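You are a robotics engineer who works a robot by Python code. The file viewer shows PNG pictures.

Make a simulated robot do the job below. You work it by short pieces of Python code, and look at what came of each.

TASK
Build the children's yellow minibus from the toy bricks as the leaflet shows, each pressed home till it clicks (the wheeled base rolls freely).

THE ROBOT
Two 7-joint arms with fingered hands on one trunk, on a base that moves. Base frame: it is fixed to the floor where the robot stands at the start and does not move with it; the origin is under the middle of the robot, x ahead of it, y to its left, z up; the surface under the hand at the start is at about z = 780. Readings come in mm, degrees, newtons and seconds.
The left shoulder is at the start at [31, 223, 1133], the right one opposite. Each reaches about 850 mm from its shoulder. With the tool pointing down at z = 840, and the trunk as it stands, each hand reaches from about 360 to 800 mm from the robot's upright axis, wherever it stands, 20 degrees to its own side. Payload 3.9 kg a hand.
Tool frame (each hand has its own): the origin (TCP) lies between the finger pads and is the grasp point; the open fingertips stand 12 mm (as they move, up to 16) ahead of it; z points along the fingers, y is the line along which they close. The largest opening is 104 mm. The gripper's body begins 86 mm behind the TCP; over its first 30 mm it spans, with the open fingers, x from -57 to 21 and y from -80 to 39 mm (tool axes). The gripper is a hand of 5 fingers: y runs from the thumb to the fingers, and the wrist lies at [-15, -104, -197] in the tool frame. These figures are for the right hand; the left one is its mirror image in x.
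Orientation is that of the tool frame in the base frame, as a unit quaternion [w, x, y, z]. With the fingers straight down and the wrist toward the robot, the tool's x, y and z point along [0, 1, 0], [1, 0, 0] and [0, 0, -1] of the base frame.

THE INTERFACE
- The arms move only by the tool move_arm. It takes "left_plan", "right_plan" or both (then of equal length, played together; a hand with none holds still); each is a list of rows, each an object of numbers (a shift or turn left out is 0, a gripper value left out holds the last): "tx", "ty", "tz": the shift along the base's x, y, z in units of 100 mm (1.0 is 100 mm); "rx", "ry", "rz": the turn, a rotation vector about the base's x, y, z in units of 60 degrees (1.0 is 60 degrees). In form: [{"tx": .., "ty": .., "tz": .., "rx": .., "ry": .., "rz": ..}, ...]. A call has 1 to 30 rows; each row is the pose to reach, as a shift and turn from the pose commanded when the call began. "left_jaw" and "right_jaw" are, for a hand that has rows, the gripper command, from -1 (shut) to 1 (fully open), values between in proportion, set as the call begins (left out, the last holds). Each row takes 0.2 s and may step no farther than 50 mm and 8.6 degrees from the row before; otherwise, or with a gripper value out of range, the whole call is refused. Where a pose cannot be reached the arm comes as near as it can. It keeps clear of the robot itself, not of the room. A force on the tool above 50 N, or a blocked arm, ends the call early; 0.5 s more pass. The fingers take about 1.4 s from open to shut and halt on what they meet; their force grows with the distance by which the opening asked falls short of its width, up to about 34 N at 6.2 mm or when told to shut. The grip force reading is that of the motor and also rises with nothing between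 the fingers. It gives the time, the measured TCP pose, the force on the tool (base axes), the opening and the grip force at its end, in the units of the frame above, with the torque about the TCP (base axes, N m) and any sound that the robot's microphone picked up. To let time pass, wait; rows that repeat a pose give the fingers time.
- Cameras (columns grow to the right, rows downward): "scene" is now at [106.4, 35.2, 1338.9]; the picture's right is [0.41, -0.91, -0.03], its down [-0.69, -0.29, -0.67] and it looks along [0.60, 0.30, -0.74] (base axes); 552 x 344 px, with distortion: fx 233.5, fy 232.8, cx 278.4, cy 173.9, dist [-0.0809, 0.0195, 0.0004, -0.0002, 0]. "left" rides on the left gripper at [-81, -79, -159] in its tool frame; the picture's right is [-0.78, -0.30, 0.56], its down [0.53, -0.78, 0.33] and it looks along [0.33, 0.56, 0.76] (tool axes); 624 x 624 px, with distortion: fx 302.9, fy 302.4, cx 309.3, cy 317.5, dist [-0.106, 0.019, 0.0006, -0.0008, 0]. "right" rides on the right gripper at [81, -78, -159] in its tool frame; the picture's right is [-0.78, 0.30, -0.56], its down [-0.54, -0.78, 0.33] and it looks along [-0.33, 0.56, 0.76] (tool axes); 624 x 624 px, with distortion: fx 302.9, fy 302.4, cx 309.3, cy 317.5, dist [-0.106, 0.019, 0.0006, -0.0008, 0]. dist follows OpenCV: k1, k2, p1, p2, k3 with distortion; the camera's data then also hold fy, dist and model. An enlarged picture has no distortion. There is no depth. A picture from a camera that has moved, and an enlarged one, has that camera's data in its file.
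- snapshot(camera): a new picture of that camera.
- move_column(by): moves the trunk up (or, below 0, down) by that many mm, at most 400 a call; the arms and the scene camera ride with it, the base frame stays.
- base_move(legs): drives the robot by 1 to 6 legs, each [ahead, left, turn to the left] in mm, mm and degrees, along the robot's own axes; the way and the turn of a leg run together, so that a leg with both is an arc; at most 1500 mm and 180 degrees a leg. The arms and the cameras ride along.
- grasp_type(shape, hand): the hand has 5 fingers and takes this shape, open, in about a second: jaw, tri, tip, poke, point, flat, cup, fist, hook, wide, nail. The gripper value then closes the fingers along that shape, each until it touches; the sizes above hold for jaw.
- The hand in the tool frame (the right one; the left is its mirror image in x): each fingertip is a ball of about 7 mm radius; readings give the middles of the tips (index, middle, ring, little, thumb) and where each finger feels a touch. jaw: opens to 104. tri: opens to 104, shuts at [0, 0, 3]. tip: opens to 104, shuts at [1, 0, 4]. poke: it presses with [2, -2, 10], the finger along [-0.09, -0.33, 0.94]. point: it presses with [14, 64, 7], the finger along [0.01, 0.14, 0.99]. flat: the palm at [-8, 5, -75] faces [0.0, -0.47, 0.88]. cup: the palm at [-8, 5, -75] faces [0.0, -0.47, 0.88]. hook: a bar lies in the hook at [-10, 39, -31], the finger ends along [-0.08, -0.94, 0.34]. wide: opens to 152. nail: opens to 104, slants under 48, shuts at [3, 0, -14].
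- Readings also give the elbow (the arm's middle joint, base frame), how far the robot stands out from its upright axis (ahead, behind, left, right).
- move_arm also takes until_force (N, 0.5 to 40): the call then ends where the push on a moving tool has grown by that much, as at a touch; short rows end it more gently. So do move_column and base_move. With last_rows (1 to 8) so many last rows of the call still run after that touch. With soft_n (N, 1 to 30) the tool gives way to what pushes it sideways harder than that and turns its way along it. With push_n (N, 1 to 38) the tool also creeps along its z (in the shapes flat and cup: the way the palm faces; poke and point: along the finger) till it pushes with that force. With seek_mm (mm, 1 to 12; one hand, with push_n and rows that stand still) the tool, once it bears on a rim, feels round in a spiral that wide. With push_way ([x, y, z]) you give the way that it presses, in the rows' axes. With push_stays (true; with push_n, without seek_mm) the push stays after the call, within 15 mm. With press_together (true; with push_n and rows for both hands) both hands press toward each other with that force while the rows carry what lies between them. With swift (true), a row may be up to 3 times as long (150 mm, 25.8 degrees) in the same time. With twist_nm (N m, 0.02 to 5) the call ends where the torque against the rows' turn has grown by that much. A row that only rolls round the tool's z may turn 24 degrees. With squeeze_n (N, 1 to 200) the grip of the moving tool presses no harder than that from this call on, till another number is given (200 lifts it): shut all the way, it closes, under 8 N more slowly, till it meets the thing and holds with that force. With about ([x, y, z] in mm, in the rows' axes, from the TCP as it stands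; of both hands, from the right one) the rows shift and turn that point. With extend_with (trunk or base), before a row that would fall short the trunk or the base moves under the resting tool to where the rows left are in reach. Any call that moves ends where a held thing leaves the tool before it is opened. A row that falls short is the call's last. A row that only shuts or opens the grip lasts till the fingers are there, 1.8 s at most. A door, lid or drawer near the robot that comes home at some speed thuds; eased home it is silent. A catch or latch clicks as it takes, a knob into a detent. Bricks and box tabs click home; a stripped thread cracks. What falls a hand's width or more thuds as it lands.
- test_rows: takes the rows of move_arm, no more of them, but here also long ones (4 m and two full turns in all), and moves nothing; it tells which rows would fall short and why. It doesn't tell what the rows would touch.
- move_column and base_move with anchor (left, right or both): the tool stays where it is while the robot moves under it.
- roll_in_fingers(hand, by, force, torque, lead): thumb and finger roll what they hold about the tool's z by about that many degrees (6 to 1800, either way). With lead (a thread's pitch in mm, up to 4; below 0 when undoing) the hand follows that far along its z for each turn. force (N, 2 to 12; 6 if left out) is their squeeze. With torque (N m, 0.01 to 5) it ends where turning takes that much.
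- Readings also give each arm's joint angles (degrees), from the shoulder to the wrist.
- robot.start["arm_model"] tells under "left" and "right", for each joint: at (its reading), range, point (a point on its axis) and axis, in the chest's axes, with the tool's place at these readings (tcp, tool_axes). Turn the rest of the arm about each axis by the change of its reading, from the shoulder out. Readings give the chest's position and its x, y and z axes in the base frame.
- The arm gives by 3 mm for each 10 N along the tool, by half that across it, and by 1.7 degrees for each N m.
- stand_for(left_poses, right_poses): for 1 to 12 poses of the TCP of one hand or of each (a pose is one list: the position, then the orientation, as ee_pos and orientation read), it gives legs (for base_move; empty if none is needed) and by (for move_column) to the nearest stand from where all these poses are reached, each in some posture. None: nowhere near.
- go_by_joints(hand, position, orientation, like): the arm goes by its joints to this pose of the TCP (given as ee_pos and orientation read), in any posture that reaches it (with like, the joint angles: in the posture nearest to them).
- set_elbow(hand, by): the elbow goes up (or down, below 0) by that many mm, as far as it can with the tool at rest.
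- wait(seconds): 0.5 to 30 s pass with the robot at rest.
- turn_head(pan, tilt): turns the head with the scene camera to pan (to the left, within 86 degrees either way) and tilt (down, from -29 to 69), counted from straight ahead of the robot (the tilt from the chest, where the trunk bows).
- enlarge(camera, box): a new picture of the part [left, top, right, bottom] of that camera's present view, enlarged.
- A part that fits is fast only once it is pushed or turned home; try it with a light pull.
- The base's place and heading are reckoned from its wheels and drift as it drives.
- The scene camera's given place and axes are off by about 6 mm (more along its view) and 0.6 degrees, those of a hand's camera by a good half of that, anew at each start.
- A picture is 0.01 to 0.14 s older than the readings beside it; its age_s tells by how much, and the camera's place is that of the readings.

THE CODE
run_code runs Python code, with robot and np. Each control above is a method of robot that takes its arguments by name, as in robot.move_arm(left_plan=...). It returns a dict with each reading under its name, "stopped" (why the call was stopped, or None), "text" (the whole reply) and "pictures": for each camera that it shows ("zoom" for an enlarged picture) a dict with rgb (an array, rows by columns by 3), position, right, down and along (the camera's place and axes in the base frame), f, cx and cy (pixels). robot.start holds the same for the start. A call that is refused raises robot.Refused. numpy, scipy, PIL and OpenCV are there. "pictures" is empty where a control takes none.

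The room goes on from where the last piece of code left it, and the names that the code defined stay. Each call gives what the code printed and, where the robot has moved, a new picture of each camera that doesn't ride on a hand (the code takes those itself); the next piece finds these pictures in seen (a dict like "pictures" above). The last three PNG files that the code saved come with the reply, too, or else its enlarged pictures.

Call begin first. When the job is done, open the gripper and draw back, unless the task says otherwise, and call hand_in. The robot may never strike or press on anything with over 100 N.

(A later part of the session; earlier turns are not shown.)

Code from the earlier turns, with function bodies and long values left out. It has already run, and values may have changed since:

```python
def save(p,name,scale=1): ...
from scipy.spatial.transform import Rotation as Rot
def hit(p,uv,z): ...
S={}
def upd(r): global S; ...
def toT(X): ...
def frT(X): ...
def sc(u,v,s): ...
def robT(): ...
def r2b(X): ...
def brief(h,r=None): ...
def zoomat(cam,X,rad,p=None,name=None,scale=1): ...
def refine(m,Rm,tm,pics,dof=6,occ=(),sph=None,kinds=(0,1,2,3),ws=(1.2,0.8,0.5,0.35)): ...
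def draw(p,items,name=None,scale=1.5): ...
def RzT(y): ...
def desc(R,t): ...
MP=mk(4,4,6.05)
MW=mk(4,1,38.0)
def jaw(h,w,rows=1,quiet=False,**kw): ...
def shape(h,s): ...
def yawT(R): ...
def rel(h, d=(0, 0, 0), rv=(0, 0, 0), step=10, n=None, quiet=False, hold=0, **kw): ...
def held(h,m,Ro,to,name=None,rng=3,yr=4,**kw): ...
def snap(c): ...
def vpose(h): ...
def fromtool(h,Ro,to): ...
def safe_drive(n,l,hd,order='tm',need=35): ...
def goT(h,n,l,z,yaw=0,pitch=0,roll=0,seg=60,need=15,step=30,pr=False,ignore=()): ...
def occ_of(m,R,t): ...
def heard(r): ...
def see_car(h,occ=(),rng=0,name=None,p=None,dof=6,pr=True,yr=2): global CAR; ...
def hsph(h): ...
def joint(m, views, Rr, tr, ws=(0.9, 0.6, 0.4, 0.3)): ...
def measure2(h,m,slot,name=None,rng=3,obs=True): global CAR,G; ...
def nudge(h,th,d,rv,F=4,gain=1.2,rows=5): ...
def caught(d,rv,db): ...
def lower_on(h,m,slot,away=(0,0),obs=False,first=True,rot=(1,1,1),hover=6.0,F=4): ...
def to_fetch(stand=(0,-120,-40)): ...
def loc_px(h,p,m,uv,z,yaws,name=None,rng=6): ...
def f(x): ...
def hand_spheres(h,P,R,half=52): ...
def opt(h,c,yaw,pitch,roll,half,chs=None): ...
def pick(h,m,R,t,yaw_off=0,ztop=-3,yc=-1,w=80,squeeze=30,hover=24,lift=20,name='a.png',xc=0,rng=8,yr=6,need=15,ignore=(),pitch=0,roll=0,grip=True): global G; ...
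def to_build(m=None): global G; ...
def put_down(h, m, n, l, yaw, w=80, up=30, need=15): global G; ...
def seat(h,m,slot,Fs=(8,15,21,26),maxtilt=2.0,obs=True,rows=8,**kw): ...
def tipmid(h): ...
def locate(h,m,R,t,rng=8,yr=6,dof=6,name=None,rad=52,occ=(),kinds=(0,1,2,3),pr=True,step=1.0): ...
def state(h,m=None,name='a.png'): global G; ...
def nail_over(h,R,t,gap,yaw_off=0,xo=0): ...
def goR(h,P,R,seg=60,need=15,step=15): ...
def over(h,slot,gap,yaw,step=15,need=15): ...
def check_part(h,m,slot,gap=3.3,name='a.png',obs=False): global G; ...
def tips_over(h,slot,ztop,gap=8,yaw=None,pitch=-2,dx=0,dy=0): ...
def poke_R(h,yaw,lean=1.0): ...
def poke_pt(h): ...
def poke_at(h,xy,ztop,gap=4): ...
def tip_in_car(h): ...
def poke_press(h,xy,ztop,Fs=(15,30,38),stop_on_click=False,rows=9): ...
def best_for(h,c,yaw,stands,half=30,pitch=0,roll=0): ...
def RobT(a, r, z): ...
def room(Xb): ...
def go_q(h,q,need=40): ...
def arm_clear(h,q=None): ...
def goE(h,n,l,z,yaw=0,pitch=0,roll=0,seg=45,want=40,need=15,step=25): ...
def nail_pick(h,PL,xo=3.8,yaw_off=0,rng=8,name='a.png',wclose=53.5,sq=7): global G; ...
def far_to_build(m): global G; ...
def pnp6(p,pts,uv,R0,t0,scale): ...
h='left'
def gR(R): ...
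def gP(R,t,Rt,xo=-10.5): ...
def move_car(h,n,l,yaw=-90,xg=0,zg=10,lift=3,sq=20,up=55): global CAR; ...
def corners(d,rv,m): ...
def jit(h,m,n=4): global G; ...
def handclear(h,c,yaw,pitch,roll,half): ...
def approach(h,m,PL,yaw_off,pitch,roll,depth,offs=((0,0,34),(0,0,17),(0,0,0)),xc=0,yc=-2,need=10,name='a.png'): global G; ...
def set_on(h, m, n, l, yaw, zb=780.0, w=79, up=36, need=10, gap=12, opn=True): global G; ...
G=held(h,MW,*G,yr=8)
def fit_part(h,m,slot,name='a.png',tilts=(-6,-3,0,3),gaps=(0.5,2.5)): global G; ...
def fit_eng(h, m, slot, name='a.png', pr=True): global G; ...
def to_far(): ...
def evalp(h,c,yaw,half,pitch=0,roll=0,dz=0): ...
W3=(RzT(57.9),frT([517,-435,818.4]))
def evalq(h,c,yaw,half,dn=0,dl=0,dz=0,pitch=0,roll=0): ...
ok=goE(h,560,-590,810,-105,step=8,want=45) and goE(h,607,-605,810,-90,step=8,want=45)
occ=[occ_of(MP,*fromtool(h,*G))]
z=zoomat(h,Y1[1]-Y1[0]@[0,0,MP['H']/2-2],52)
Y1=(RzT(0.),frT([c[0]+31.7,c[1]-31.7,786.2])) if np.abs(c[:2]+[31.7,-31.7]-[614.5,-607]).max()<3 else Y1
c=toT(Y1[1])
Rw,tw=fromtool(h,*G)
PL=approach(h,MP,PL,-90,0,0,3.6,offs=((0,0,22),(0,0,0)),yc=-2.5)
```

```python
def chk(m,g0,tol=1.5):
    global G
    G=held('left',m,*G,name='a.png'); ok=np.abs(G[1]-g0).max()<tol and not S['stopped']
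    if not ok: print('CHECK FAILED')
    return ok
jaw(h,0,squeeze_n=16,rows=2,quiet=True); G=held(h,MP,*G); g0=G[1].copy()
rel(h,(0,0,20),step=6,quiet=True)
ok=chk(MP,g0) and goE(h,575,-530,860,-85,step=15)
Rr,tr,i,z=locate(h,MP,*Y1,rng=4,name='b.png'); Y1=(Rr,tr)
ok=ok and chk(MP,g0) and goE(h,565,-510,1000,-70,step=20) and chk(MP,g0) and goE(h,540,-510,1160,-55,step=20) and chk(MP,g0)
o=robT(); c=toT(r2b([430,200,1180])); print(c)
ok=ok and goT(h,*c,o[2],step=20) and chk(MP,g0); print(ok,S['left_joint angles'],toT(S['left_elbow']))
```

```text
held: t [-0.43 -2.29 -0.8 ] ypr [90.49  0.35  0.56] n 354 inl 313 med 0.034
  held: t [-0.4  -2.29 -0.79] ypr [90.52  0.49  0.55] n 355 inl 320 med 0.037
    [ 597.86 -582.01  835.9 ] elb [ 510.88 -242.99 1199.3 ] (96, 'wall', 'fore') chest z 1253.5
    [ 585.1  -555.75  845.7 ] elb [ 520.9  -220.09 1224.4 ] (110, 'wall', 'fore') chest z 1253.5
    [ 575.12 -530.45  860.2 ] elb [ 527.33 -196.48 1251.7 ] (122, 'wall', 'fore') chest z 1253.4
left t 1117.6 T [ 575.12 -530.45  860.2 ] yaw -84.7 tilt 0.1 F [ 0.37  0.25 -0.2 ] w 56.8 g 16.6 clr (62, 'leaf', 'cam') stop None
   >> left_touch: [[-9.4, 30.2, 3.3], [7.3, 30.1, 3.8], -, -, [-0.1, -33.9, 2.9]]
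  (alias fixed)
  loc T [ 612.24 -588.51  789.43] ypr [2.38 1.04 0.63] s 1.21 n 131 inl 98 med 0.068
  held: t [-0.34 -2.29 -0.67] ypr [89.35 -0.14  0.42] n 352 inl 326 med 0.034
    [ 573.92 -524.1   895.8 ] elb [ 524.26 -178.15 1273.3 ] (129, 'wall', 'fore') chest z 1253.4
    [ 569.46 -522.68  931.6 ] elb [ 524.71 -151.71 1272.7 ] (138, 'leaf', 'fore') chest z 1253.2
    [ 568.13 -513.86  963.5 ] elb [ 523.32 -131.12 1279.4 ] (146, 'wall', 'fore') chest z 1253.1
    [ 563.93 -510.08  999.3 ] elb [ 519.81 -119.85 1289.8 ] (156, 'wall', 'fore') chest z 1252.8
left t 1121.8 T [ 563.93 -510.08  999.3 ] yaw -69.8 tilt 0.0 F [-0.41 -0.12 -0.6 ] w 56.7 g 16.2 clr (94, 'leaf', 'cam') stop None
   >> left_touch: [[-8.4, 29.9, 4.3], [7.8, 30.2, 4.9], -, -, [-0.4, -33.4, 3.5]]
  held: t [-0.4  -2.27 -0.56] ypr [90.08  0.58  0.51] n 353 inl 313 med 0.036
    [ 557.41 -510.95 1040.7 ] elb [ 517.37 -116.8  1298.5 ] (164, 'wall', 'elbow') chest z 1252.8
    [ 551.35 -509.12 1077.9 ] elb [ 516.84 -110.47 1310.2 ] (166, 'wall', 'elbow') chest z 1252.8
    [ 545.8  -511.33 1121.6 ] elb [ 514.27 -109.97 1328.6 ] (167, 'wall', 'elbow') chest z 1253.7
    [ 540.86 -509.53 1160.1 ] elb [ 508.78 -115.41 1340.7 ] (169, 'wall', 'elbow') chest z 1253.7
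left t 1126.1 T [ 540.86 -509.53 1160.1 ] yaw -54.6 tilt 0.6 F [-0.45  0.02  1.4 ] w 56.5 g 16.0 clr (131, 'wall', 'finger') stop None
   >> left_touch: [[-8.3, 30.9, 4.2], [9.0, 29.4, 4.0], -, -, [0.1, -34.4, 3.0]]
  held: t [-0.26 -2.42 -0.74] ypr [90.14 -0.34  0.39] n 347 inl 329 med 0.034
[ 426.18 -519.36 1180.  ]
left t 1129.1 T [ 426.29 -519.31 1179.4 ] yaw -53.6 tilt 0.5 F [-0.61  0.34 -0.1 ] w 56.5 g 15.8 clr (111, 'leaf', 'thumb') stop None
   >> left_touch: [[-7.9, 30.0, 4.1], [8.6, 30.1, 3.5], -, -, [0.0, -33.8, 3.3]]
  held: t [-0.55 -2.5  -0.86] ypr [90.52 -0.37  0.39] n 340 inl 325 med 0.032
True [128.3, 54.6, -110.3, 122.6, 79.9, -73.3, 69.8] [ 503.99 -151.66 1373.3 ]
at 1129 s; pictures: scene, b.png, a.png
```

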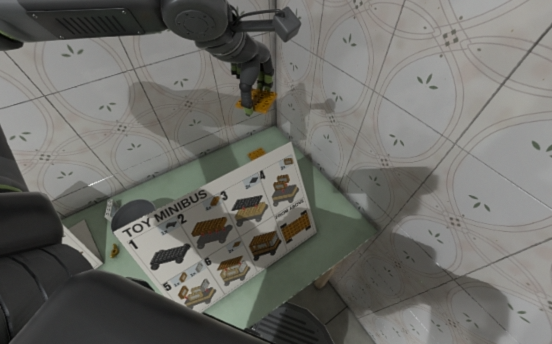

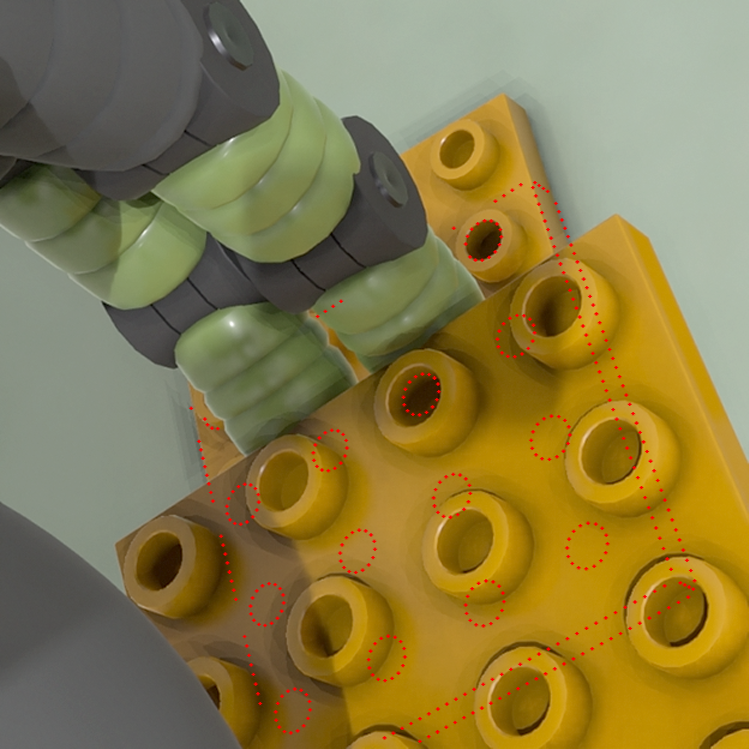

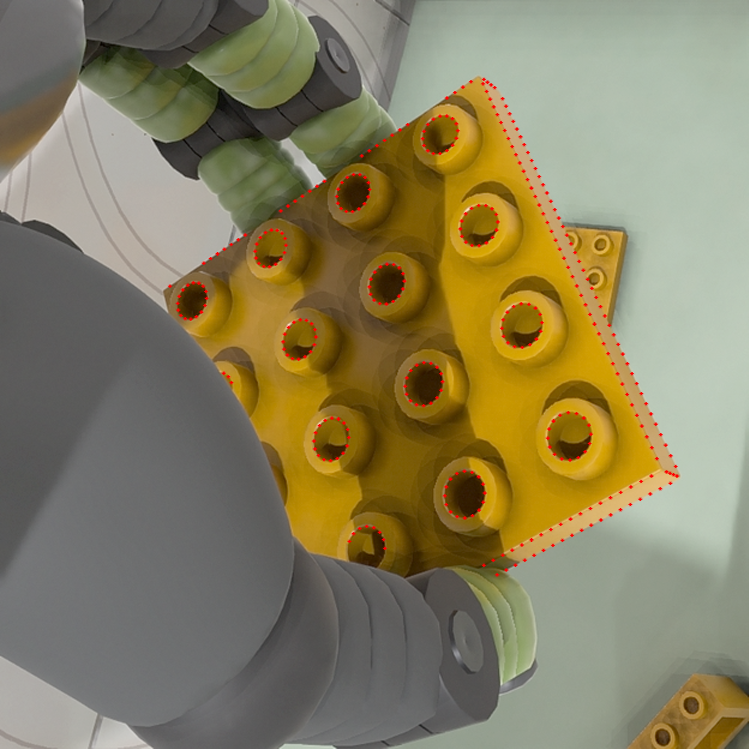

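```python
Y1=(RzT(0.),frT([615,-607,786.0]))
def home(m,g0):
    r=safe_drive(-190,5,0,'mt')
    if r['stopped'] or not chk(m,g0): return False
    r=safe_drive(-240,10,0,'mt'); upd(robot.turn_head(pan=0,tilt=52))
    if r['stopped'] or not chk(m,g0): return False
    if not goT('left',185,100,1120,0,step=20): return False
    r=upd(robot.move_column(by=float(S['trunk travel left (down, up)'][1]-135))); brief('left')
    return chk(m,g0)
ok=home(MP,g0); print(ok,S['left_joint angles'],toT(S['left_elbow']),S['trunk travel left (down, up)'])
```

```text
sim {'left': (111, 'leaf', 'thumb'), 'right': (97, 'rwall', 'cam')}
drive [[-357.1, 12.5, 0.0], [0.0, 0.0, 53.8]] -> [-191.25    9.05   -0.8 ] stop None out [497.0, 321.0, 550.0, 511.0]
  held: t [-0.83 -2.43 -0.93] ypr [89.9   0.54  0.68] n 360 inl 352 med 0.027
  sim {'left': (135, 'mill', 'finger'), 'right': (221, 'rwall', 'cam')}
drive [[-48.8, 0.3, 0.0], [0.0, 0.0, 0.8]] -> [-237.9     7.35   -0.1 ] stop None out [497.0, 321.0, 549.0, 511.0]
  held: t [-1.17 -2.55 -1.  ] ypr [90.96 -0.36  0.44] n 356 inl 349 med 0.025
left t 1141.4 T [ 184.23   99.33 1121.6 ] yaw -0.0 tilt 0.5 F [-0.27 -0.08 -0.3 ] w 56.1 g 16.0 clr (125, 'mill', 'finger') stop None
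   >> left_touch: [[-7.3, 29.7, 3.2], [8.9, 29.8, 4.7], -, -, [0.1, -34.1, 3.4]]
left t 1143.4 T [ 184.1   100.54 1010.  ] yaw -0.0 tilt 0.5 F [-0.26  0.14 -0.4 ] w 56.1 g 15.9 clr (79, 'mill', 'finger') stop None
   >> left_touch: [[-8.6, 30.4, 4.0], [9.2, 30.0, 4.2], -, -, [0.2, -33.2, 2.9]]
  held: t [-0.38 -2.44 -0.96] ypr [90.17  0.39  0.61] n 355 inl 351 med 0.031
True [92.1, 36.3, -73.6, 126.1, 60.6, -100.5, 82.5] [  63.82  409.57 1137.1 ] [-256.0, 135.0]
at 1143 s; pictures: scene, a.png
```

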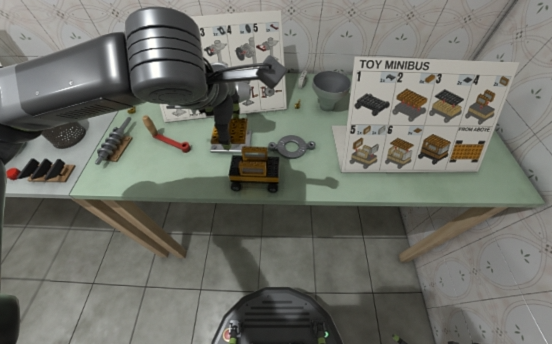

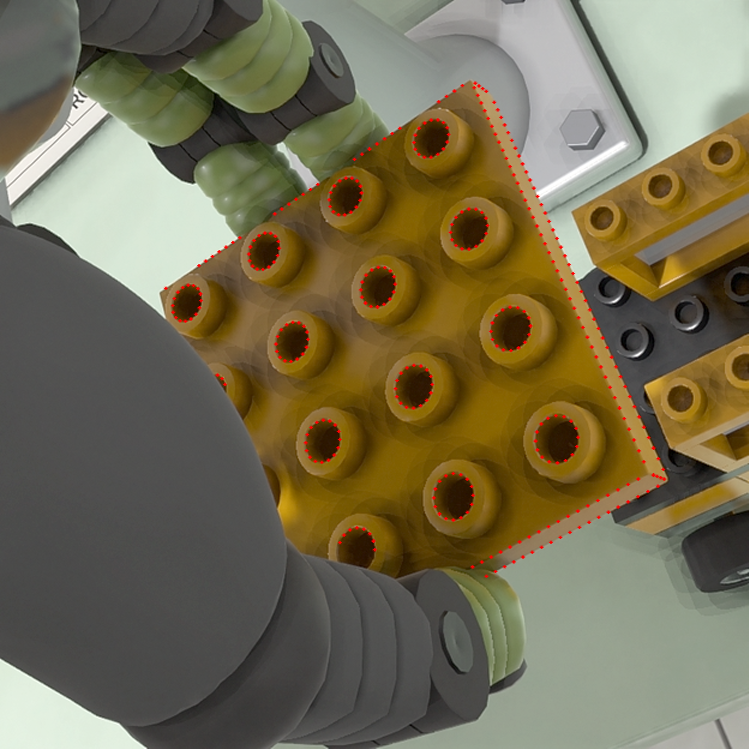

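```python
ok=goT(h,200,-80,960,0,step=22) and goT(h,212,-92,850,0,step=18) and goT(h,212,-92,802,0,step=10); assert ok
rel(h,(0,0,-14),step=1.5,until_force=2,quiet=True); G=held(h,MP,*G); PL=fromtool(h,*G)
jaw(h,76,quiet=True); print(heard(S)); rel(h,(0,0,40),step=10,quiet=True)
Rr,tr,i,z=locate(h,MP,RzT(yawT(PL[0])),np.r_[PL[1][:2],786.4],rng=4,name='a.png'); YA=(Rr,tr)
ok=goT(h,195,-70,950,0,step=25); jaw(h,40,quiet=True)
see_car(h,rng=6,name='b.png')
```

```text
left t 1147.8 T [200.03 -78.39 961.6 ] yaw 0.1 tilt 0.1 F [ 0.14  0.26 -0.1 ] w 56.1 g 16.1 clr (101, 'leaf', 'finger') stop None
   >> left_touch: [[-7.4, 30.7, 4.2], [8.6, 29.6, 4.6], -, -, [0.1, -34.2, 2.2]]
left t 1151.0 T [212.05 -92.04 849.3 ] yaw 0.1 tilt 0.1 F [ 0.29  0.53 -0.4 ] w 56.1 g 16.0 clr (50, 'leaf', 'finger') stop None
   >> left_touch: [[-8.3, 30.2, 4.0], [8.8, 30.5, 4.1], -, -, [0.4, -34.4, 3.2]]
left t 1152.4 T [208.38 -89.8  802.7 ] yaw -0.0 tilt 0.1 F [-0.34  0.42  0.1 ] w 56.1 g 15.5 clr (47, 'leaf', 'finger') stop None
   >> left_touch: [[-8.4, 29.3, 3.8], [8.7, 30.0, 3.9], -, -, [-0.1, -34.1, 3.3]]
left t 1155.0 T [210.42 -90.23 793.1 ] yaw 0.1 tilt 0.1 F [-0.41 -0.12  0.6 ] w 56.1 g 15.8 clr (47, 'leaf', 'finger') stop stopped in row 10 (left hand): the force on the tool changed by as much as was asked; the commanded pose now lies on the row's line, as far along as the tool got
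   >> left_touch: [[-9.1, 30.5, 3.7], [9.1, 30.4, 4.7], -, -, [-0.7, -33.9, 3.3]]
  held: t [-0.61 -2.49 -1.  ] ypr [90.56  0.37  0.52] n 353 inl 333 med 0.042
[]
  loc T [207.55 -89.91 784.42] ypr [90.32 -0.02 -0.06] s 3.04 n 453 inl 445 med 0.03
left t 1160.5 T [193.24 -69.54 948.3 ] yaw -0.1 tilt 0.1 F [-0.39  0.33  0.5 ] w 76.7 g 0.0 clr (103, 'leaf', 'finger') stop None
  car T [224.69  69.25 811.34] ypr [-92.58   0.05   0.12] n 1143 inl 827 med 0.085
at 1162 s; pictures: scene, a.png, b.png
```

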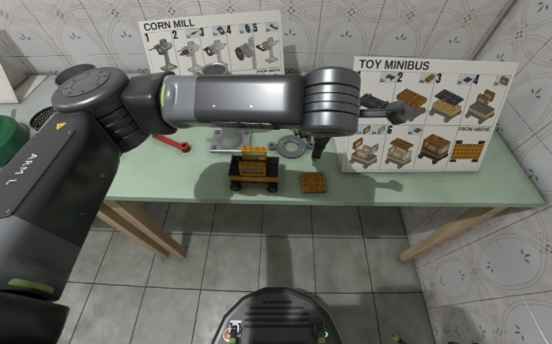

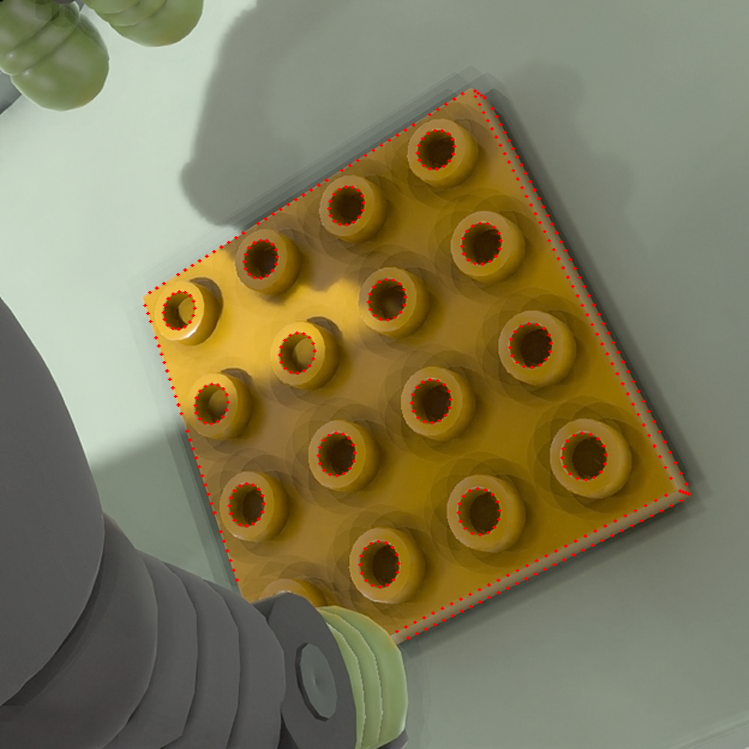

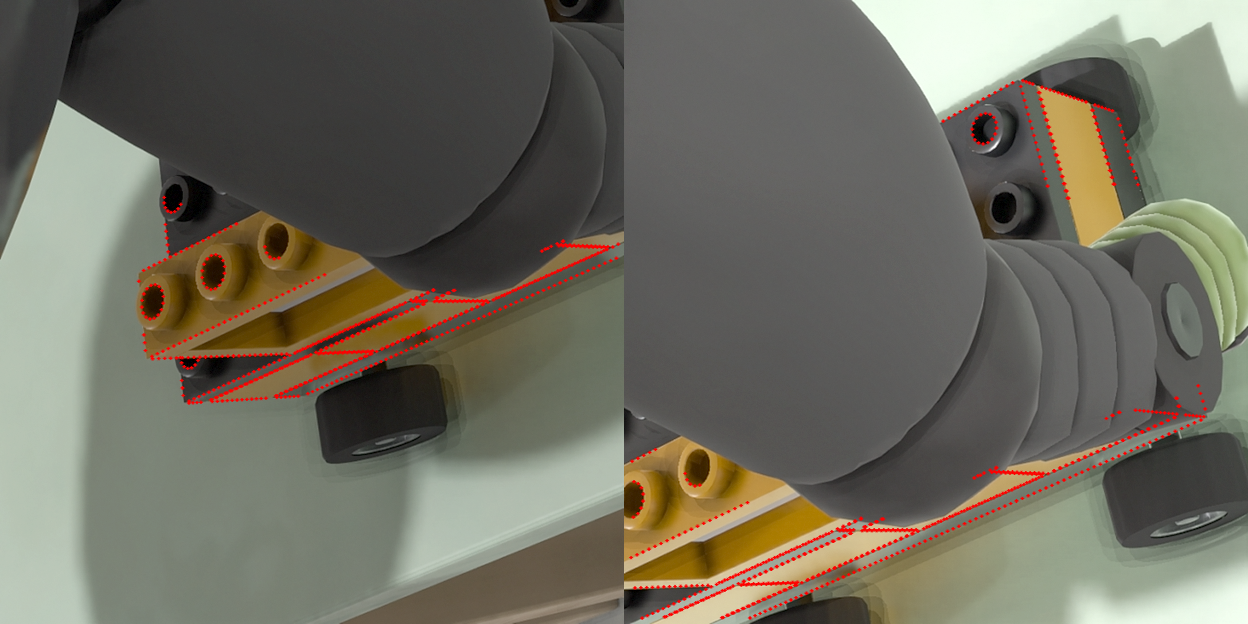

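```python
ok=to_far(); assert ok
ok=goT(h,560,-490,1130,-60,step=25); assert ok
r=safe_drive(10,-283,-54,'mt'); assert not r['stopped']
shape(h,'nail'); jaw(h,58,quiet=True,squeeze_n=7)
ok=goE(h,560,-500,1040,-90) and goE(h,530,-450,900,-120,want=50); assert ok
Rr,tr,i,z=locate(h,MW,*W3,rng=8,name='a.png'); W3=(Rr,tr)
save(snap(h),'b.png',1.5)
```

```text
left t 1165.9 T [174.08 119.94 945.2 ] yaw 0.4 tilt 0.4 F [-0.02 -0.67  0.1 ] w 41.1 g 0.1 clr (77, 'mill', 'finger') stop None
left t 1169.0 T [ 189.79  209.84 1070.2 ] yaw -0.1 tilt 0.3 F [ 0.19  0.35 -0.8 ] w 41.1 g 0.1 clr (92, 'mill', 'finger') stop None
left t 1170.9 T [ 188.44  208.41 1183.5 ] yaw -0.1 tilt 0.1 F [-0.57  0.42 -0.2 ] w 41.1 g 0.1 clr (169, 'mill', 'finger') stop None
  sim {'left': (138, 'mill', 'finger'), 'right': (213, 'rwall', 'cam')}
drive [[67.9, -7.2, 0.0]] -> [-170.62    1.75    0.4 ] stop None out [492.0, 322.0, 533.0, 511.0]
  sim {'left': (118, 'leaf', 'finger'), 'right': (141, 'rwall', 'cam')}
drive [[0.0, 0.0, -55.4], [313.9, 0.7, 0.0]] -> [   5.81 -255.93  -55.3 ] stop None out [493.0, 322.0, 533.0, 511.0]
left t 1178.9 T [ 416.5  -492.41 1183.6 ] yaw -55.5 tilt 0.3 F [-0.25  0.37  1.1 ] w 41.5 g 0.0 clr (117, 'leaf', 'thumb') stop None
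left t 1182.6 T [ 563.97 -488.55 1128.3 ] yaw -60.3 tilt 0.3 F [0.01 0.22 0.2 ] w 41.5 g 0.1 clr (110, 'wall', 'finger') stop None
  sim {'left': (101, 'wall', 'finger'), 'right': (103, 'rwall', 'cam')}
drive [[24.6, -12.0, 0.0], [0.0, 0.0, 1.3]] -> [  10.3  -275.84  -53.9 ] stop None out [574.0, 322.0, 580.0, 510.0]
    [ 566.33 -503.41 1099.9 ] elb [ 520.94 -114.65 1196.5 ] (105, 'leaf', 'upper') chest z 1252.6
    [ 564.22 -501.23 1069.2 ] elb [ 516.17 -103.38 1188.1 ] (100, 'leaf', 'upper') chest z 1252.6
    [ 560.75 -499.44 1039.  ] elb [ 511.83 -105.68 1177.7 ] (94, 'leaf', 'upper') chest z 1252.6
left t 1189.4 T [ 560.75 -499.44 1039.  ] yaw -89.9 tilt 0.1 F [-0.21 -0.8   0.5 ] w 58.3 g 0.1 clr (92, 'wall', 'wrist') stop None
    [ 552.67 -486.92 1005.4 ] elb [ 510.26  -93.76 1168.5 ] (90, 'leaf', 'upper') chest z 1252.6
    [ 548.32 -473.83  969.2 ] elb [ 503.89  -88.33 1159.1 ] (85, 'leaf', 'upper') chest z 1252.6
    [ 536.82 -464.22  935.1 ] elb [ 501.33  -83.62 1148.3 ] (79, 'leaf', 'upper') chest z 1252.6
    [ 528.38 -449.23  900.9 ] elb [ 496.96  -84.54 1143.2 ] (74, 'leaf', 'upper') chest z 1253.0
left t 1192.6 T [ 528.38 -449.23  900.9 ] yaw -120.1 tilt 0.4 F [ 0.48 -0.38 -0.3 ] w 58.3 g 0.1 clr (74, 'leaf', 'cam') stop None
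  loc T [ 513.59 -438.29  817.35] ypr [57.26  0.14 -0.12] s 2.35 n 292 inl 251 med 0.046
at 1193 s; pictures: scene, a.png, b.png
```

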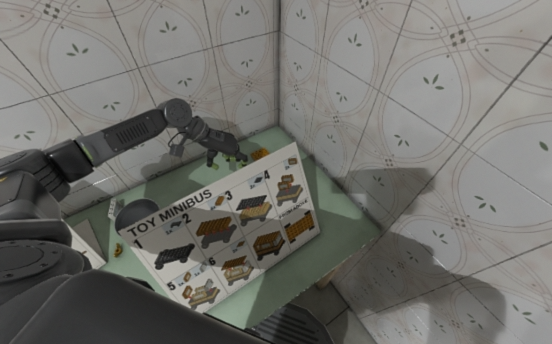

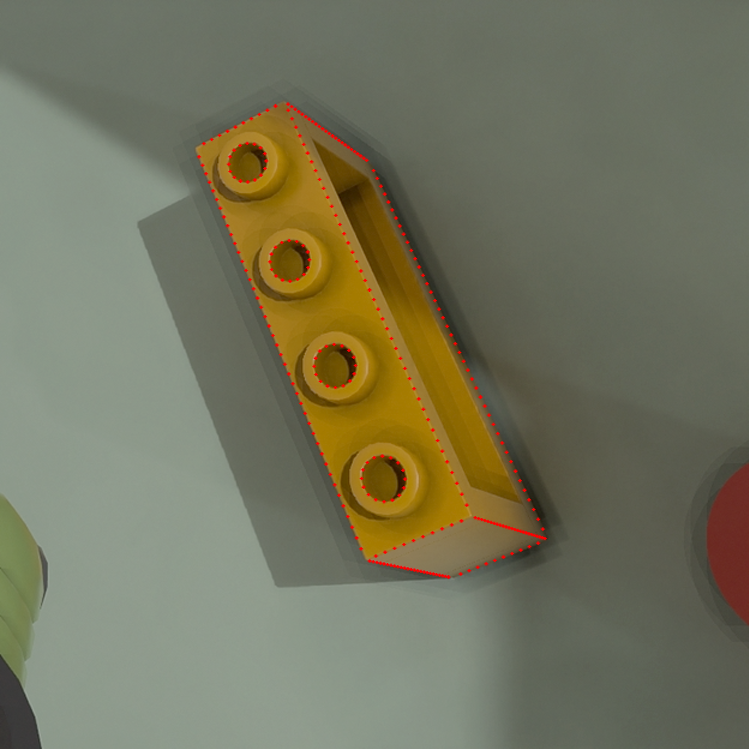

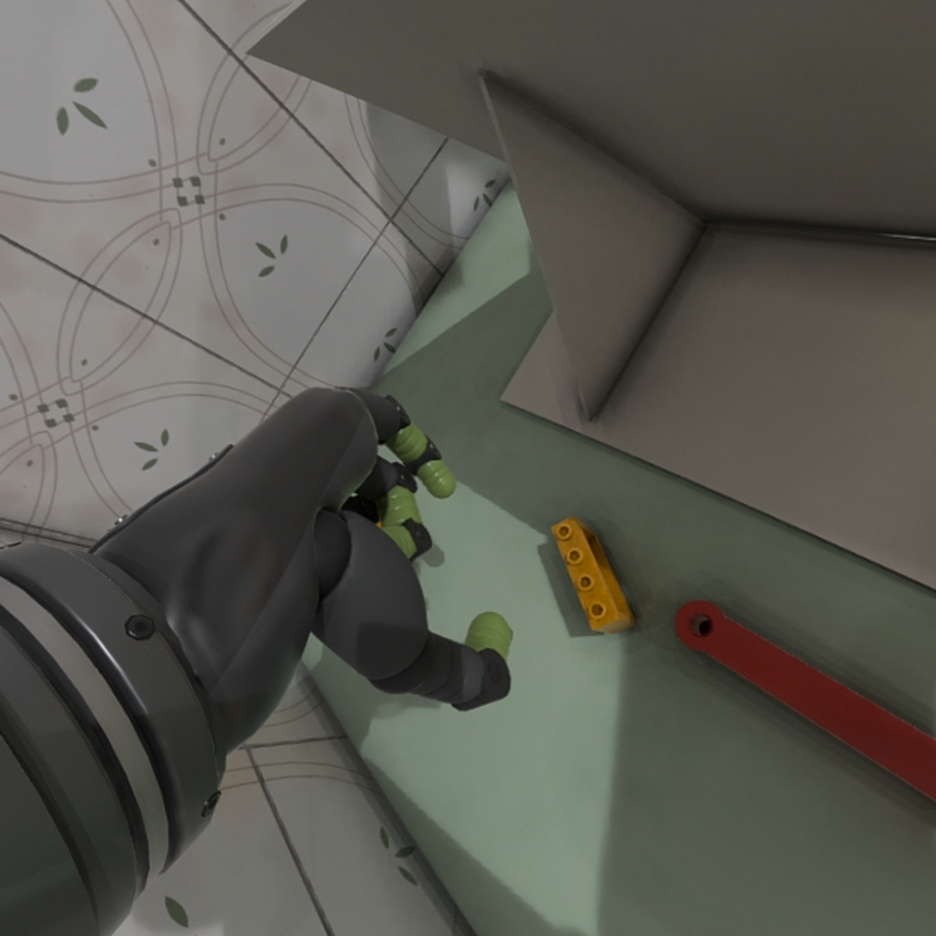

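```python
ok=goE(h,575,-540,880,-100,want=50) and goE(h,610,-603,830,-90,want=50); assert ok
ok=nail_pick(h,Y1,yaw_off=-90,rng=7); print(ok)
```

```text
[ 544.07 -479.71  893.3 ] elb [ 496.43 -108.19 1131.2 ] (60, 'leaf', 'upper') chest z 1253.1
   elbow up: predicted (47, 'leaf', 'upper') -> (81, 'leaf', 'upper') None
    [ 559.79 -510.77  886.8 ] elb [ 513.82 -138.91 1160.9 ] (80, 'leaf', 'upper') chest z 1253.4
    [ 577.42 -538.33  880.3 ] elb [ 511.19 -163.7  1160.7 ] (78, 'leaf', 'upper') chest z 1252.9
left t 1196.7 T [ 577.42 -538.33  880.3 ] yaw -99.9 tilt 0.1 F [1.36 0.4  0.6 ] w 58.3 g 0.1 clr (59, 'wall', 'wrist') stop None
    [ 592.72 -572.24  854.1 ] elb [ 504.59 -205.12 1144.7 ] (64, 'leaf', 'upper') chest z 1252.9
   elbow up: predicted (46, 'leaf', 'upper') -> (71, 'leaf', 'upper') None
    [ 608.54 -601.42  829.2 ] elb [ 498.41 -255.54 1160.4 ] (74, 'leaf', 'upper') chest z 1253.2
left t 1199.7 T [ 608.54 -601.42  829.2 ] yaw -89.7 tilt 0.4 F [-0.15  0.77  0.2 ] w 58.3 g 0.0 clr (48, 'wall', 'wrist') stop None
  loc T [ 610.47 -609.45  785.74] ypr [-0.31  0.    0.04] s 2.92 n 437 inl 416 med 0.032
  in tool [ 3.36  0.16 22.62] [ 0.12 -0.23 -0.21] 368 383
  in tool [ 3.65 -0.12  6.41] [ 0.08  0.23 -0.  ] 291 325
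  arm (44, 'leaf', 'upper')
left t 1205.9 T [ 605.92 -608.31  783.1 ] yaw -90.3 tilt 0.3 F [-0.42 -0.57  1.2 ] w 58.1 g 0.0 clr (36, 'leaf', 'upper') stop stopped in row 11 (left hand): the force on the tool changed by as much as was asked; the commanded pose now lies on the row's line, as far along as the tool got
   >> left_touch: [[0.2, 32.2, -2.7], -, -, -, -]
  press 3 F [ 0.25 -0.3   1.8 ] tq [-0.05  0.01 -0.01] stop None []
  w 58.1 g 0.0 Fz 1.8 tips [0.0, 35.9, -7.0] [0.5, -37.5, -8.8] touch ([0.3, 32.3, -3.1], [0.2, -31.9, -3.6]) None
  held: t [ 3.95 -0.44 -3.4 ] ypr [89.98  0.24  0.07] n 313 inl 273 med 0.034
   top z 785.2
  w 56.5 g 5.3 Fz 3.53 tips [0.0, 33.6, -7.5] [-0.4, -34.0, -7.6] touch ([2.0, 31.9, -1.0], [-0.2, -30.7, -2.1]) None
  held: t [ 4.22 -0.38 -1.7 ] ypr [89.96  0.21  0.14] n 307 inl 276 med 0.035
   top z 785.9
  w 56.5 g 4.7 Fz 3.69 tips [0.0, 33.6, -7.5] [-0.4, -34.0, -7.6] touch ([0.8, 31.5, -0.8], [-0.5, -31.0, -1.9]) None
  held: t [ 4.28 -0.29 -1.59] ypr [89.94  0.21  0.07] n 306 inl 272 med 0.035
   top z 785.9
  w 56.6 g 6.5 Fz 1.8 tips [0.0, 33.6, -7.5] [-0.4, -34.0, -7.6] touch ([4.5, 32.2, -1.6], [1.7, -32.2, 1.0]) None
  held: t [ 4.47 -0.43 -1.43] ypr [90.37  0.16  0.06] n 303 inl 270 med 0.037
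   top z 786.0
  w 56.6 g 6.7 Fz 0.17 tips [0.0, 33.6, -7.5] [-0.4, -34.0, -7.6] touch ([4.4, 32.2, -0.3], [3.4, -31.5, 0.4]) None
  held: t [ 4.51 -0.46 -1.35] ypr [90.39 -0.41 -0.05] n 306 inl 274 med 0.037
   top z 786.3
  w 56.6 g 6.5 Fz -0.19 tips [0.0, 33.6, -7.5] [-0.4, -34.0, -7.6] touch ([5.1, 31.6, -0.3], [3.3, -32.6, 0.6]) None
  held: t [ 4.54 -0.34 -1.08] ypr [90.48 -4.17 -0.26] n 307 inl 290 med 0.036
   top z 788.7
  w 56.6 g 7.1 Fz -0.04 tips [0.0, 33.6, -7.5] [-0.4, -34.0, -7.6] touch ([4.4, 31.6, -1.3], [3.5, -31.6, 1.2]) None
  held: t [ 4.45 -0.45 -1.25] ypr [90.49 -4.08 -0.17] n 309 inl 289 med 0.033
   top z 792.2
True
at 1214 s; pictures: scene, a.png
```

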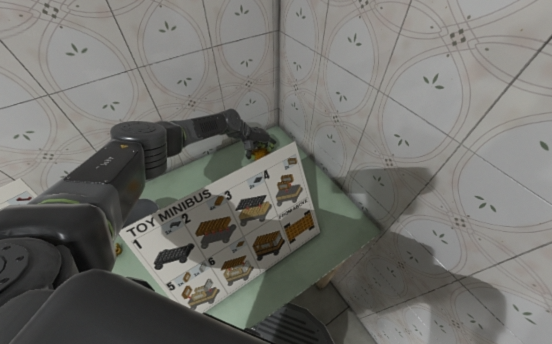

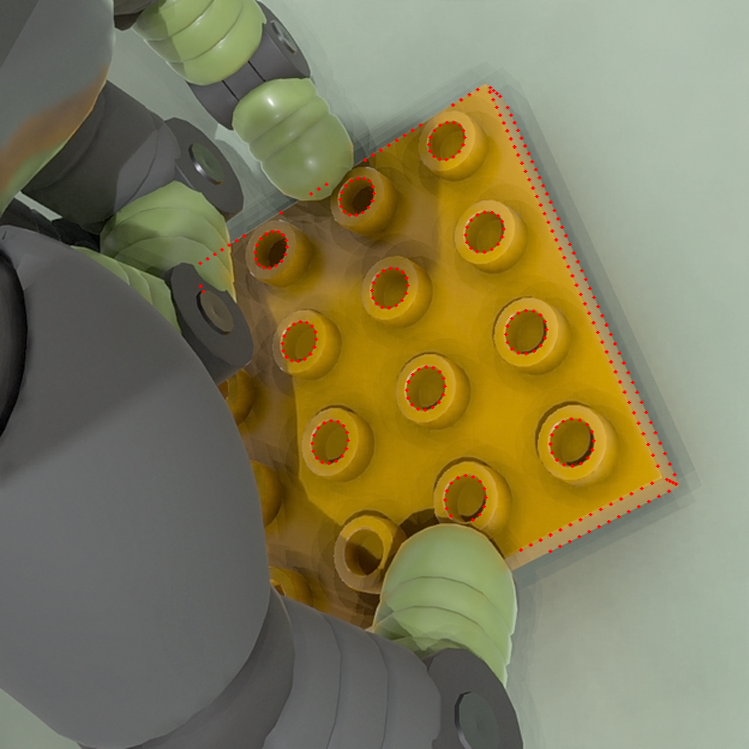

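```python
rel(h,(0,0,18),step=3,quiet=True); state(h,MP); g0=G[1].copy(); assert G[1][2]<1.0
ok=goE(h,575,-530,835,-108,step=9,want=50) and chk(MP,g0) and goE(h,548,-462,842,-122.7,step=9,want=50) and chk(MP,g0); assert ok
occ=[occ_of(MP,*fromtool(h,*G))]
Rr,tr,i,z=locate(h,MW,*W3,rng=2.9,yr=2,occ=occ,name='b.png')
if i['inl']>100: W3=(Rr,tr)
```

```text
w 56.6 g 7.5 Fz 0.7 tips [-0.2, 34.0, -7.1] [0.7, -33.3, -8.5] touch ([3.8, 32.1, 0.5], [5.0, -32.0, -0.5]) None
  held: t [ 4.24 -0.42 -1.16] ypr [88.11 -4.76  0.11] n 307 inl 297 med 0.031
   top z 811.0
    [ 591.75 -568.17  821.7 ] elb [ 507.42 -222.85 1146.6 ] (68, 'leaf', 'upper') chest z 1253.1
    [ 573.95 -530.5   834.1 ] elb [ 511.37 -185.23 1160.3 ] (78, 'leaf', 'upper') chest z 1254.1
left t 1218.6 T [ 573.95 -530.5   834.1 ] yaw -108.1 tilt 0.5 F [ 0.29 -0.5  -0.6 ] w 56.0 g 6.8 clr (48, 'wall', 'wrist') stop None
   >> left_touch: [[4.4, 31.9, -0.6], -, -, -, [3.3, -31.9, 1.5]]
  held: t [ 4.1  -0.44 -1.32] ypr [89.54 -4.95 -0.65] n 311 inl 305 med 0.03
    [ 561.19 -497.18  840.2 ] elb [ 514.38 -156.21 1165.1 ] (81, 'leaf', 'upper') chest z 1254.1
    [ 548.13 -462.1   842.  ] elb [ 514.08 -130.51 1170.7 ] (85, 'leaf', 'upper') chest z 1252.4
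left t 1221.7 T [ 548.13 -462.1   842.  ] yaw -122.7 tilt 0.3 F [ 0.15 -0.77  0.  ] w 56.0 g 7.1 clr (56, 'wall', 'wrist') stop None
   >> left_touch: [[4.4, 32.0, -1.2], -, -, -, [4.2, -31.9, 0.3]]
  held: t [ 3.99 -0.55 -1.53] ypr [89.57 -5.27 -0.52] n 292 inl 281 med 0.027
  loc T [ 513.58 -437.29  817.84] ypr [57.41  0.01 -0.07] s 2.36 n 290 inl 270 med 0.029
at 1222 s; pictures: scene, a.png, b.png
```

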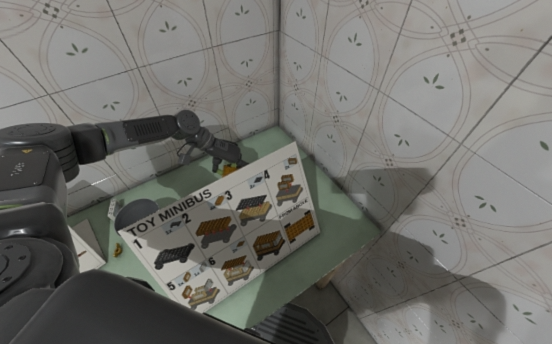

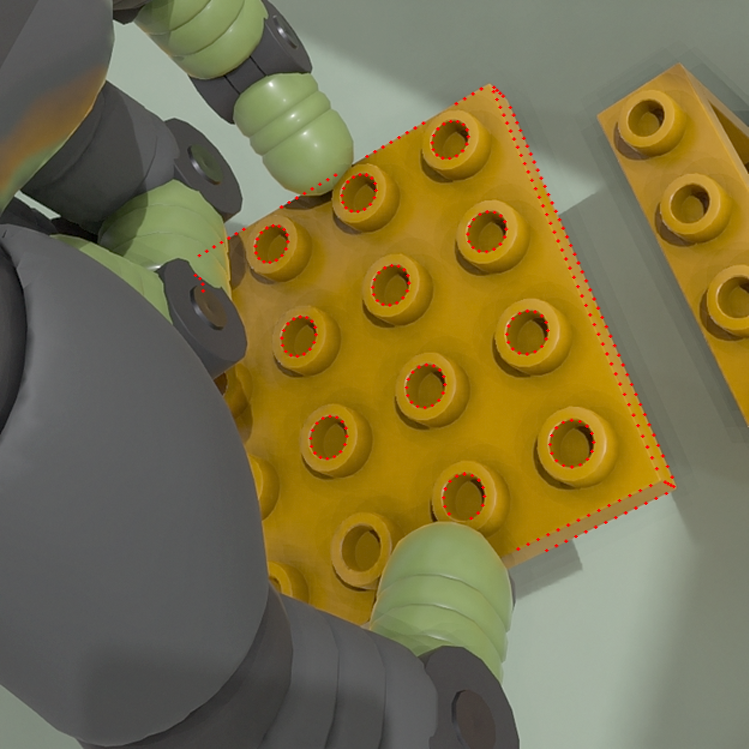

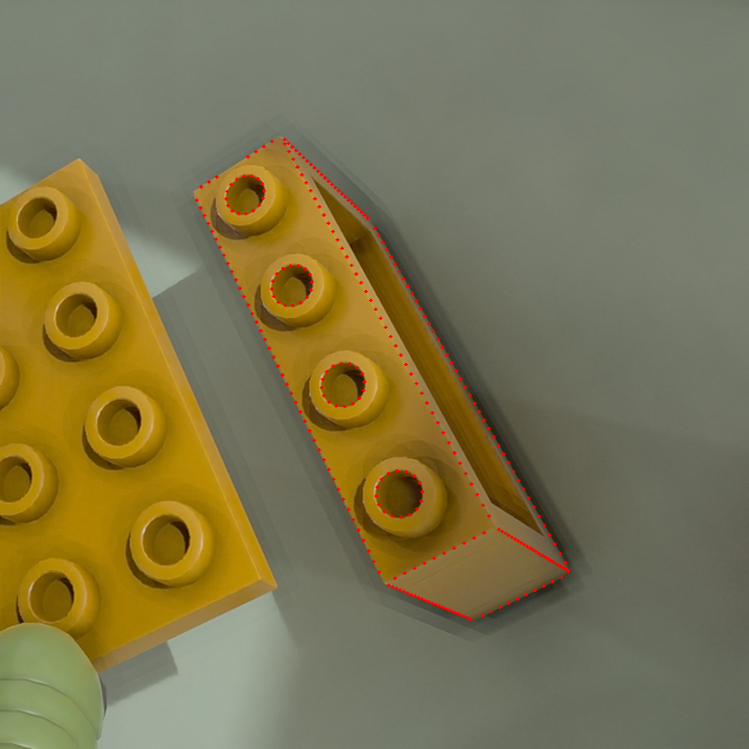

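```python
c=toT(W3[1]); yw=yawT(W3[0])
def level_to(h,m,n,l,ztop,yaw,step=5,**kw):
    Rw,tw=fromtool(h,*G); y0=yawT(Rw); yw=yaw+90*np.round((y0-yaw)/90); Rn=RzT(yw)@G[0].T; P=frT([n,l,ztop])-Rn@G[1]; Pn,Rc_=vpose(h)
    return rel(h,toT(P-Pn),toT(Rot.from_matrix(Rn@Rc_.T).as_rotvec(degrees=True)),step=step,quiet=True,**kw)
level_to(h,MP,c[0],c[1],840,yw); G=held(h,MP,*G); print(desc(*fromtool(h,*G)))
level_to(h,MP,c[0],c[1],833,yw,until_force=2); G=held(h,MP,*G); Rw,tw=fromtool(h,*G); print(desc(Rw,tw))
p=snap(h); z=zoomat(h,W3[1]-[0,0,10],58,p); occ=[occ_of(MP,Rw,tw)]
draw(z,[(MP,Rw,tw,(),hsph(h)),(MW,*W3,occ,hsph(h))],'a.png',1.4)
R2,t2,i=refine(MW,*W3,[z],dof=3,occ=occ,sph=hsph(h),ws=(2.0,1.2,0.6,0.35)); print(desc(R2,t2),i['inl'],i['n'],'plate centre in window frame',R2.T@(tw-t2))
```

```text
held: t [ 3.88 -0.6  -1.58] ypr [90.83 -5.19 -0.48] n 311 inl 297 med 0.026
T [ 513.38 -437.84  839.97] ypr [-31.44  -0.35   0.35]
  held: t [ 4.41 -0.44 -1.99] ypr [89.84 -5.36  0.41] n 312 inl 303 med 0.029
T [ 513.39 -438.56  832.93] ypr [-33.63   0.45   0.93]
T [ 512.9  -438.2   817.84] ypr [56.89  0.01 -0.07] 37 38 plate centre in window frame [-0.04 -0.62 15.09]
at 1225 s; pictures: scene, a.png
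```

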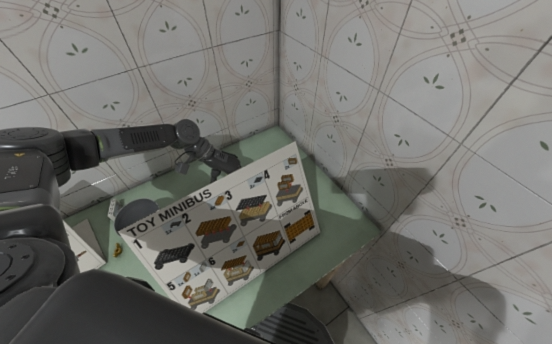

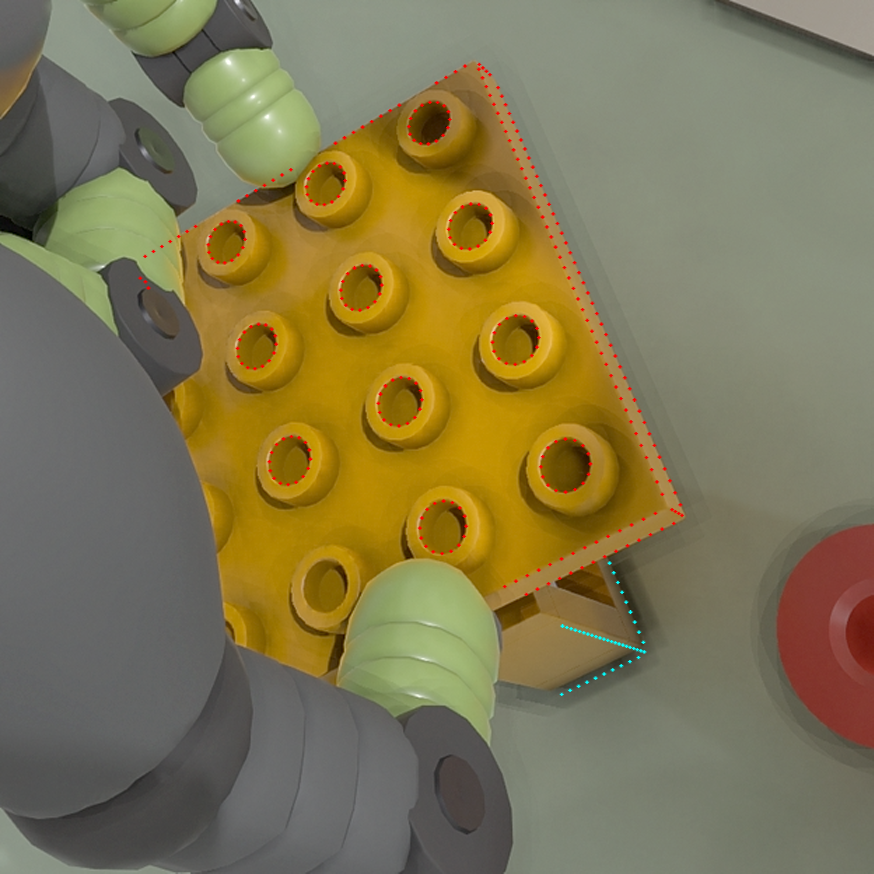

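```python
r=rel(h,(0,0,-7),step=0.7,until_force=1.2,quiet=True)
def on_win(name='a.png'):
    global G
    G=held(h,MP,*G); Rw,tw=fromtool(h,*G); p=snap(h); z=zoomat(h,W3[1]-[0,0,10],58,p); occ=[occ_of(MP,Rw,tw)]
    R2,t2,i=refine(MW,*W3,[z],dof=3,occ=occ,sph=hsph(h),ws=(2.0,1.2,0.6,0.35)); print(desc(Rw,tw),'| win',desc(R2,t2),i['inl'],i['n'],'plate centre in window frame',R2.T@(tw-t2))
    draw(z,[(MP,Rw,tw,(),hsph(h)),(MW,R2,t2,occ,hsph(h))],name,1.4); return Rw,tw
PL=on_win(); upd(robot.wait(seconds=0.5)); print(toT(S['left_mean force']))
```

```text
left t 1227.4 T [ 510.23 -435.53  826.7 ] yaw -123.4 tilt 5.7 F [ 0.33 -0.64  0.7 ] w 55.5 g 7.0 clr (30, 'redbar', 'thumb') stop stopped in row 10 (left hand): the force on the tool changed by as much as was asked; the commanded pose now lies on the row's line, as far along as the tool got
   >> left_touch: [[3.4, 32.2, -1.2], -, -, -, [4.0, -31.9, -1.1]]
  held: t [ 4.17 -0.17 -2.39] ypr [ 89.36 -10.74   0.52] n 305 inl 302 med 0.027
T [ 514.13 -437.72  828.05] ypr [-34.11  -5.06   1.11] | win T [ 513.82 -437.08  817.84] ypr [57.05  0.01 -0.07] 32 34 plate centre in window frame [-0.37 -0.63 10.21]
[0.05 0.24 1.12]
at 1228 s; pictures: scene, a.png
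```

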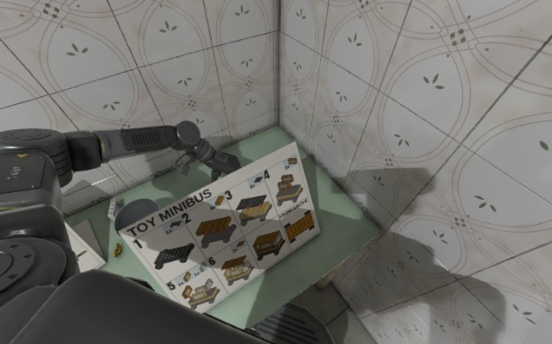

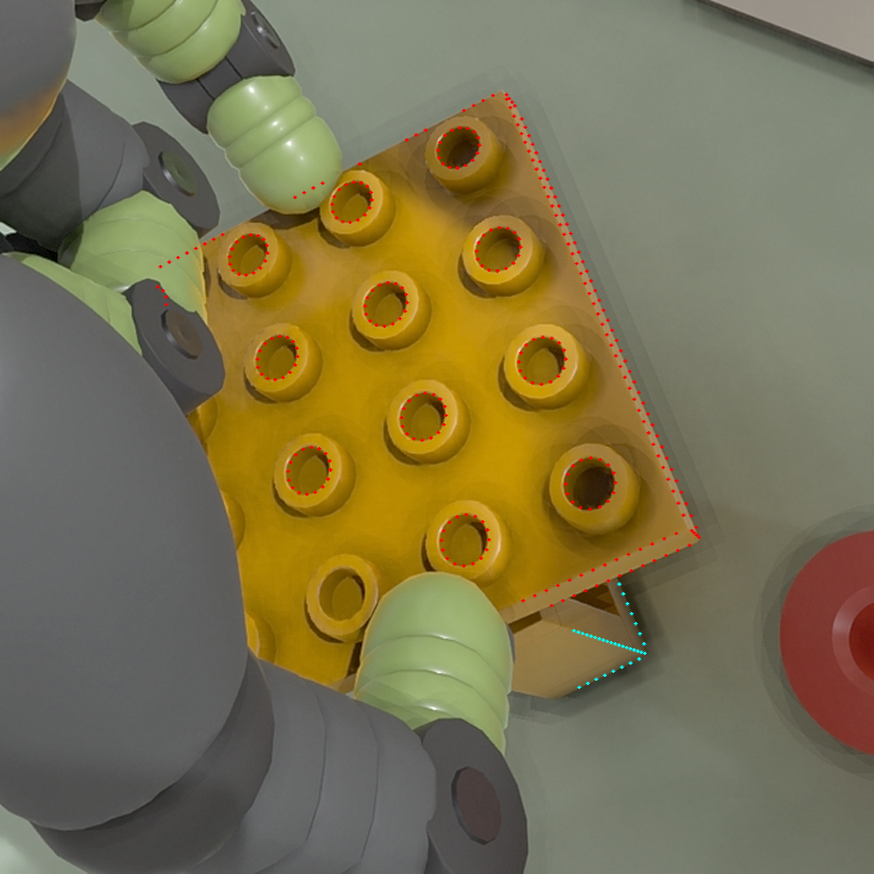

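```python
rel(h,(0,0,4),step=1.5,quiet=True,hold=1); PL=on_win()
ax=toT(W3[0][:,0]); c=toT(W3[1])+4*ax
level_to(h,MP,c[0],c[1],832.5,yw); PL=on_win()
r=rel(h,(0,0,-7),step=0.7,until_force=1.2,quiet=True); PL=on_win(); upd(robot.wait(seconds=0.5)); print(toT(S['left_mean force']))
```

```text
(alias fixed)
  held: t [-13.09   1.95  -2.85] ypr [86.95 -0.32  1.15] n 214 inl 208 med 0.024
T [ 497.19 -430.31  834.1 ] ypr [-36.49   5.48   1.51] | win T [ 512.12 -436.96  817.84] ypr [56.97  0.01 -0.07] 45 46 plate centre in window frame [-2.57 16.12 16.28]
left t 1230.5 T [ 512.98 -436.13  831.  ] yaw -122.8 tilt 4.2 F [ 0.06 -0.72 -0.6 ] w 53.8 g 0.1 clr (34, 'redbar', 'thumb') stop stopped in row 3 (left hand): the held thing left the tool; the commanded pose is now the measured one
  (alias fixed)
  held: t [ 4.13  0.56 -3.14] ypr [92.01 -2.26  0.22] n 74 inl 48 med 0.113
T [ 516.39 -440.13  833.72] ypr [-30.79   2.03   0.31] | win T [ 512.97 -438.08  817.84] ypr [56.76  0.01 -0.07] 48 49 plate centre in window frame [ 0.15 -4.01 15.88]
left t 1233.1 T [ 514.16 -436.89  826.2 ] yaw -122.8 tilt 4.2 F [0.3  0.97 0.9 ] w 53.9 g 0.1 clr (33, 'redbar', 'thumb') stop stopped in row 10 (left hand): the force on the tool changed by as much as was asked; the commanded pose now lies on the row's line, as far along as the tool got
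   >> left_touch: [[1.9, 31.6, -3.6], -, -, -, [1.0, -31.7, -2.7]]
  (alias fixed)
  held: t [  8.24 -15.6   -1.19] ypr [87.91  3.63 -2.35] n 109 inl 87 med 0.055
T [ 530.49 -428.96  827.49] ypr [-34.86   7.84  -2.5 ] | win T [ 516.72 -440.49  817.84] ypr [48.11  0.01 -0.07] 7 15 plate centre in window frame [17.77 -2.56  9.65]
[0.4  0.17 0.8 ]
at 1234 s; pictures: scene, a.png
```

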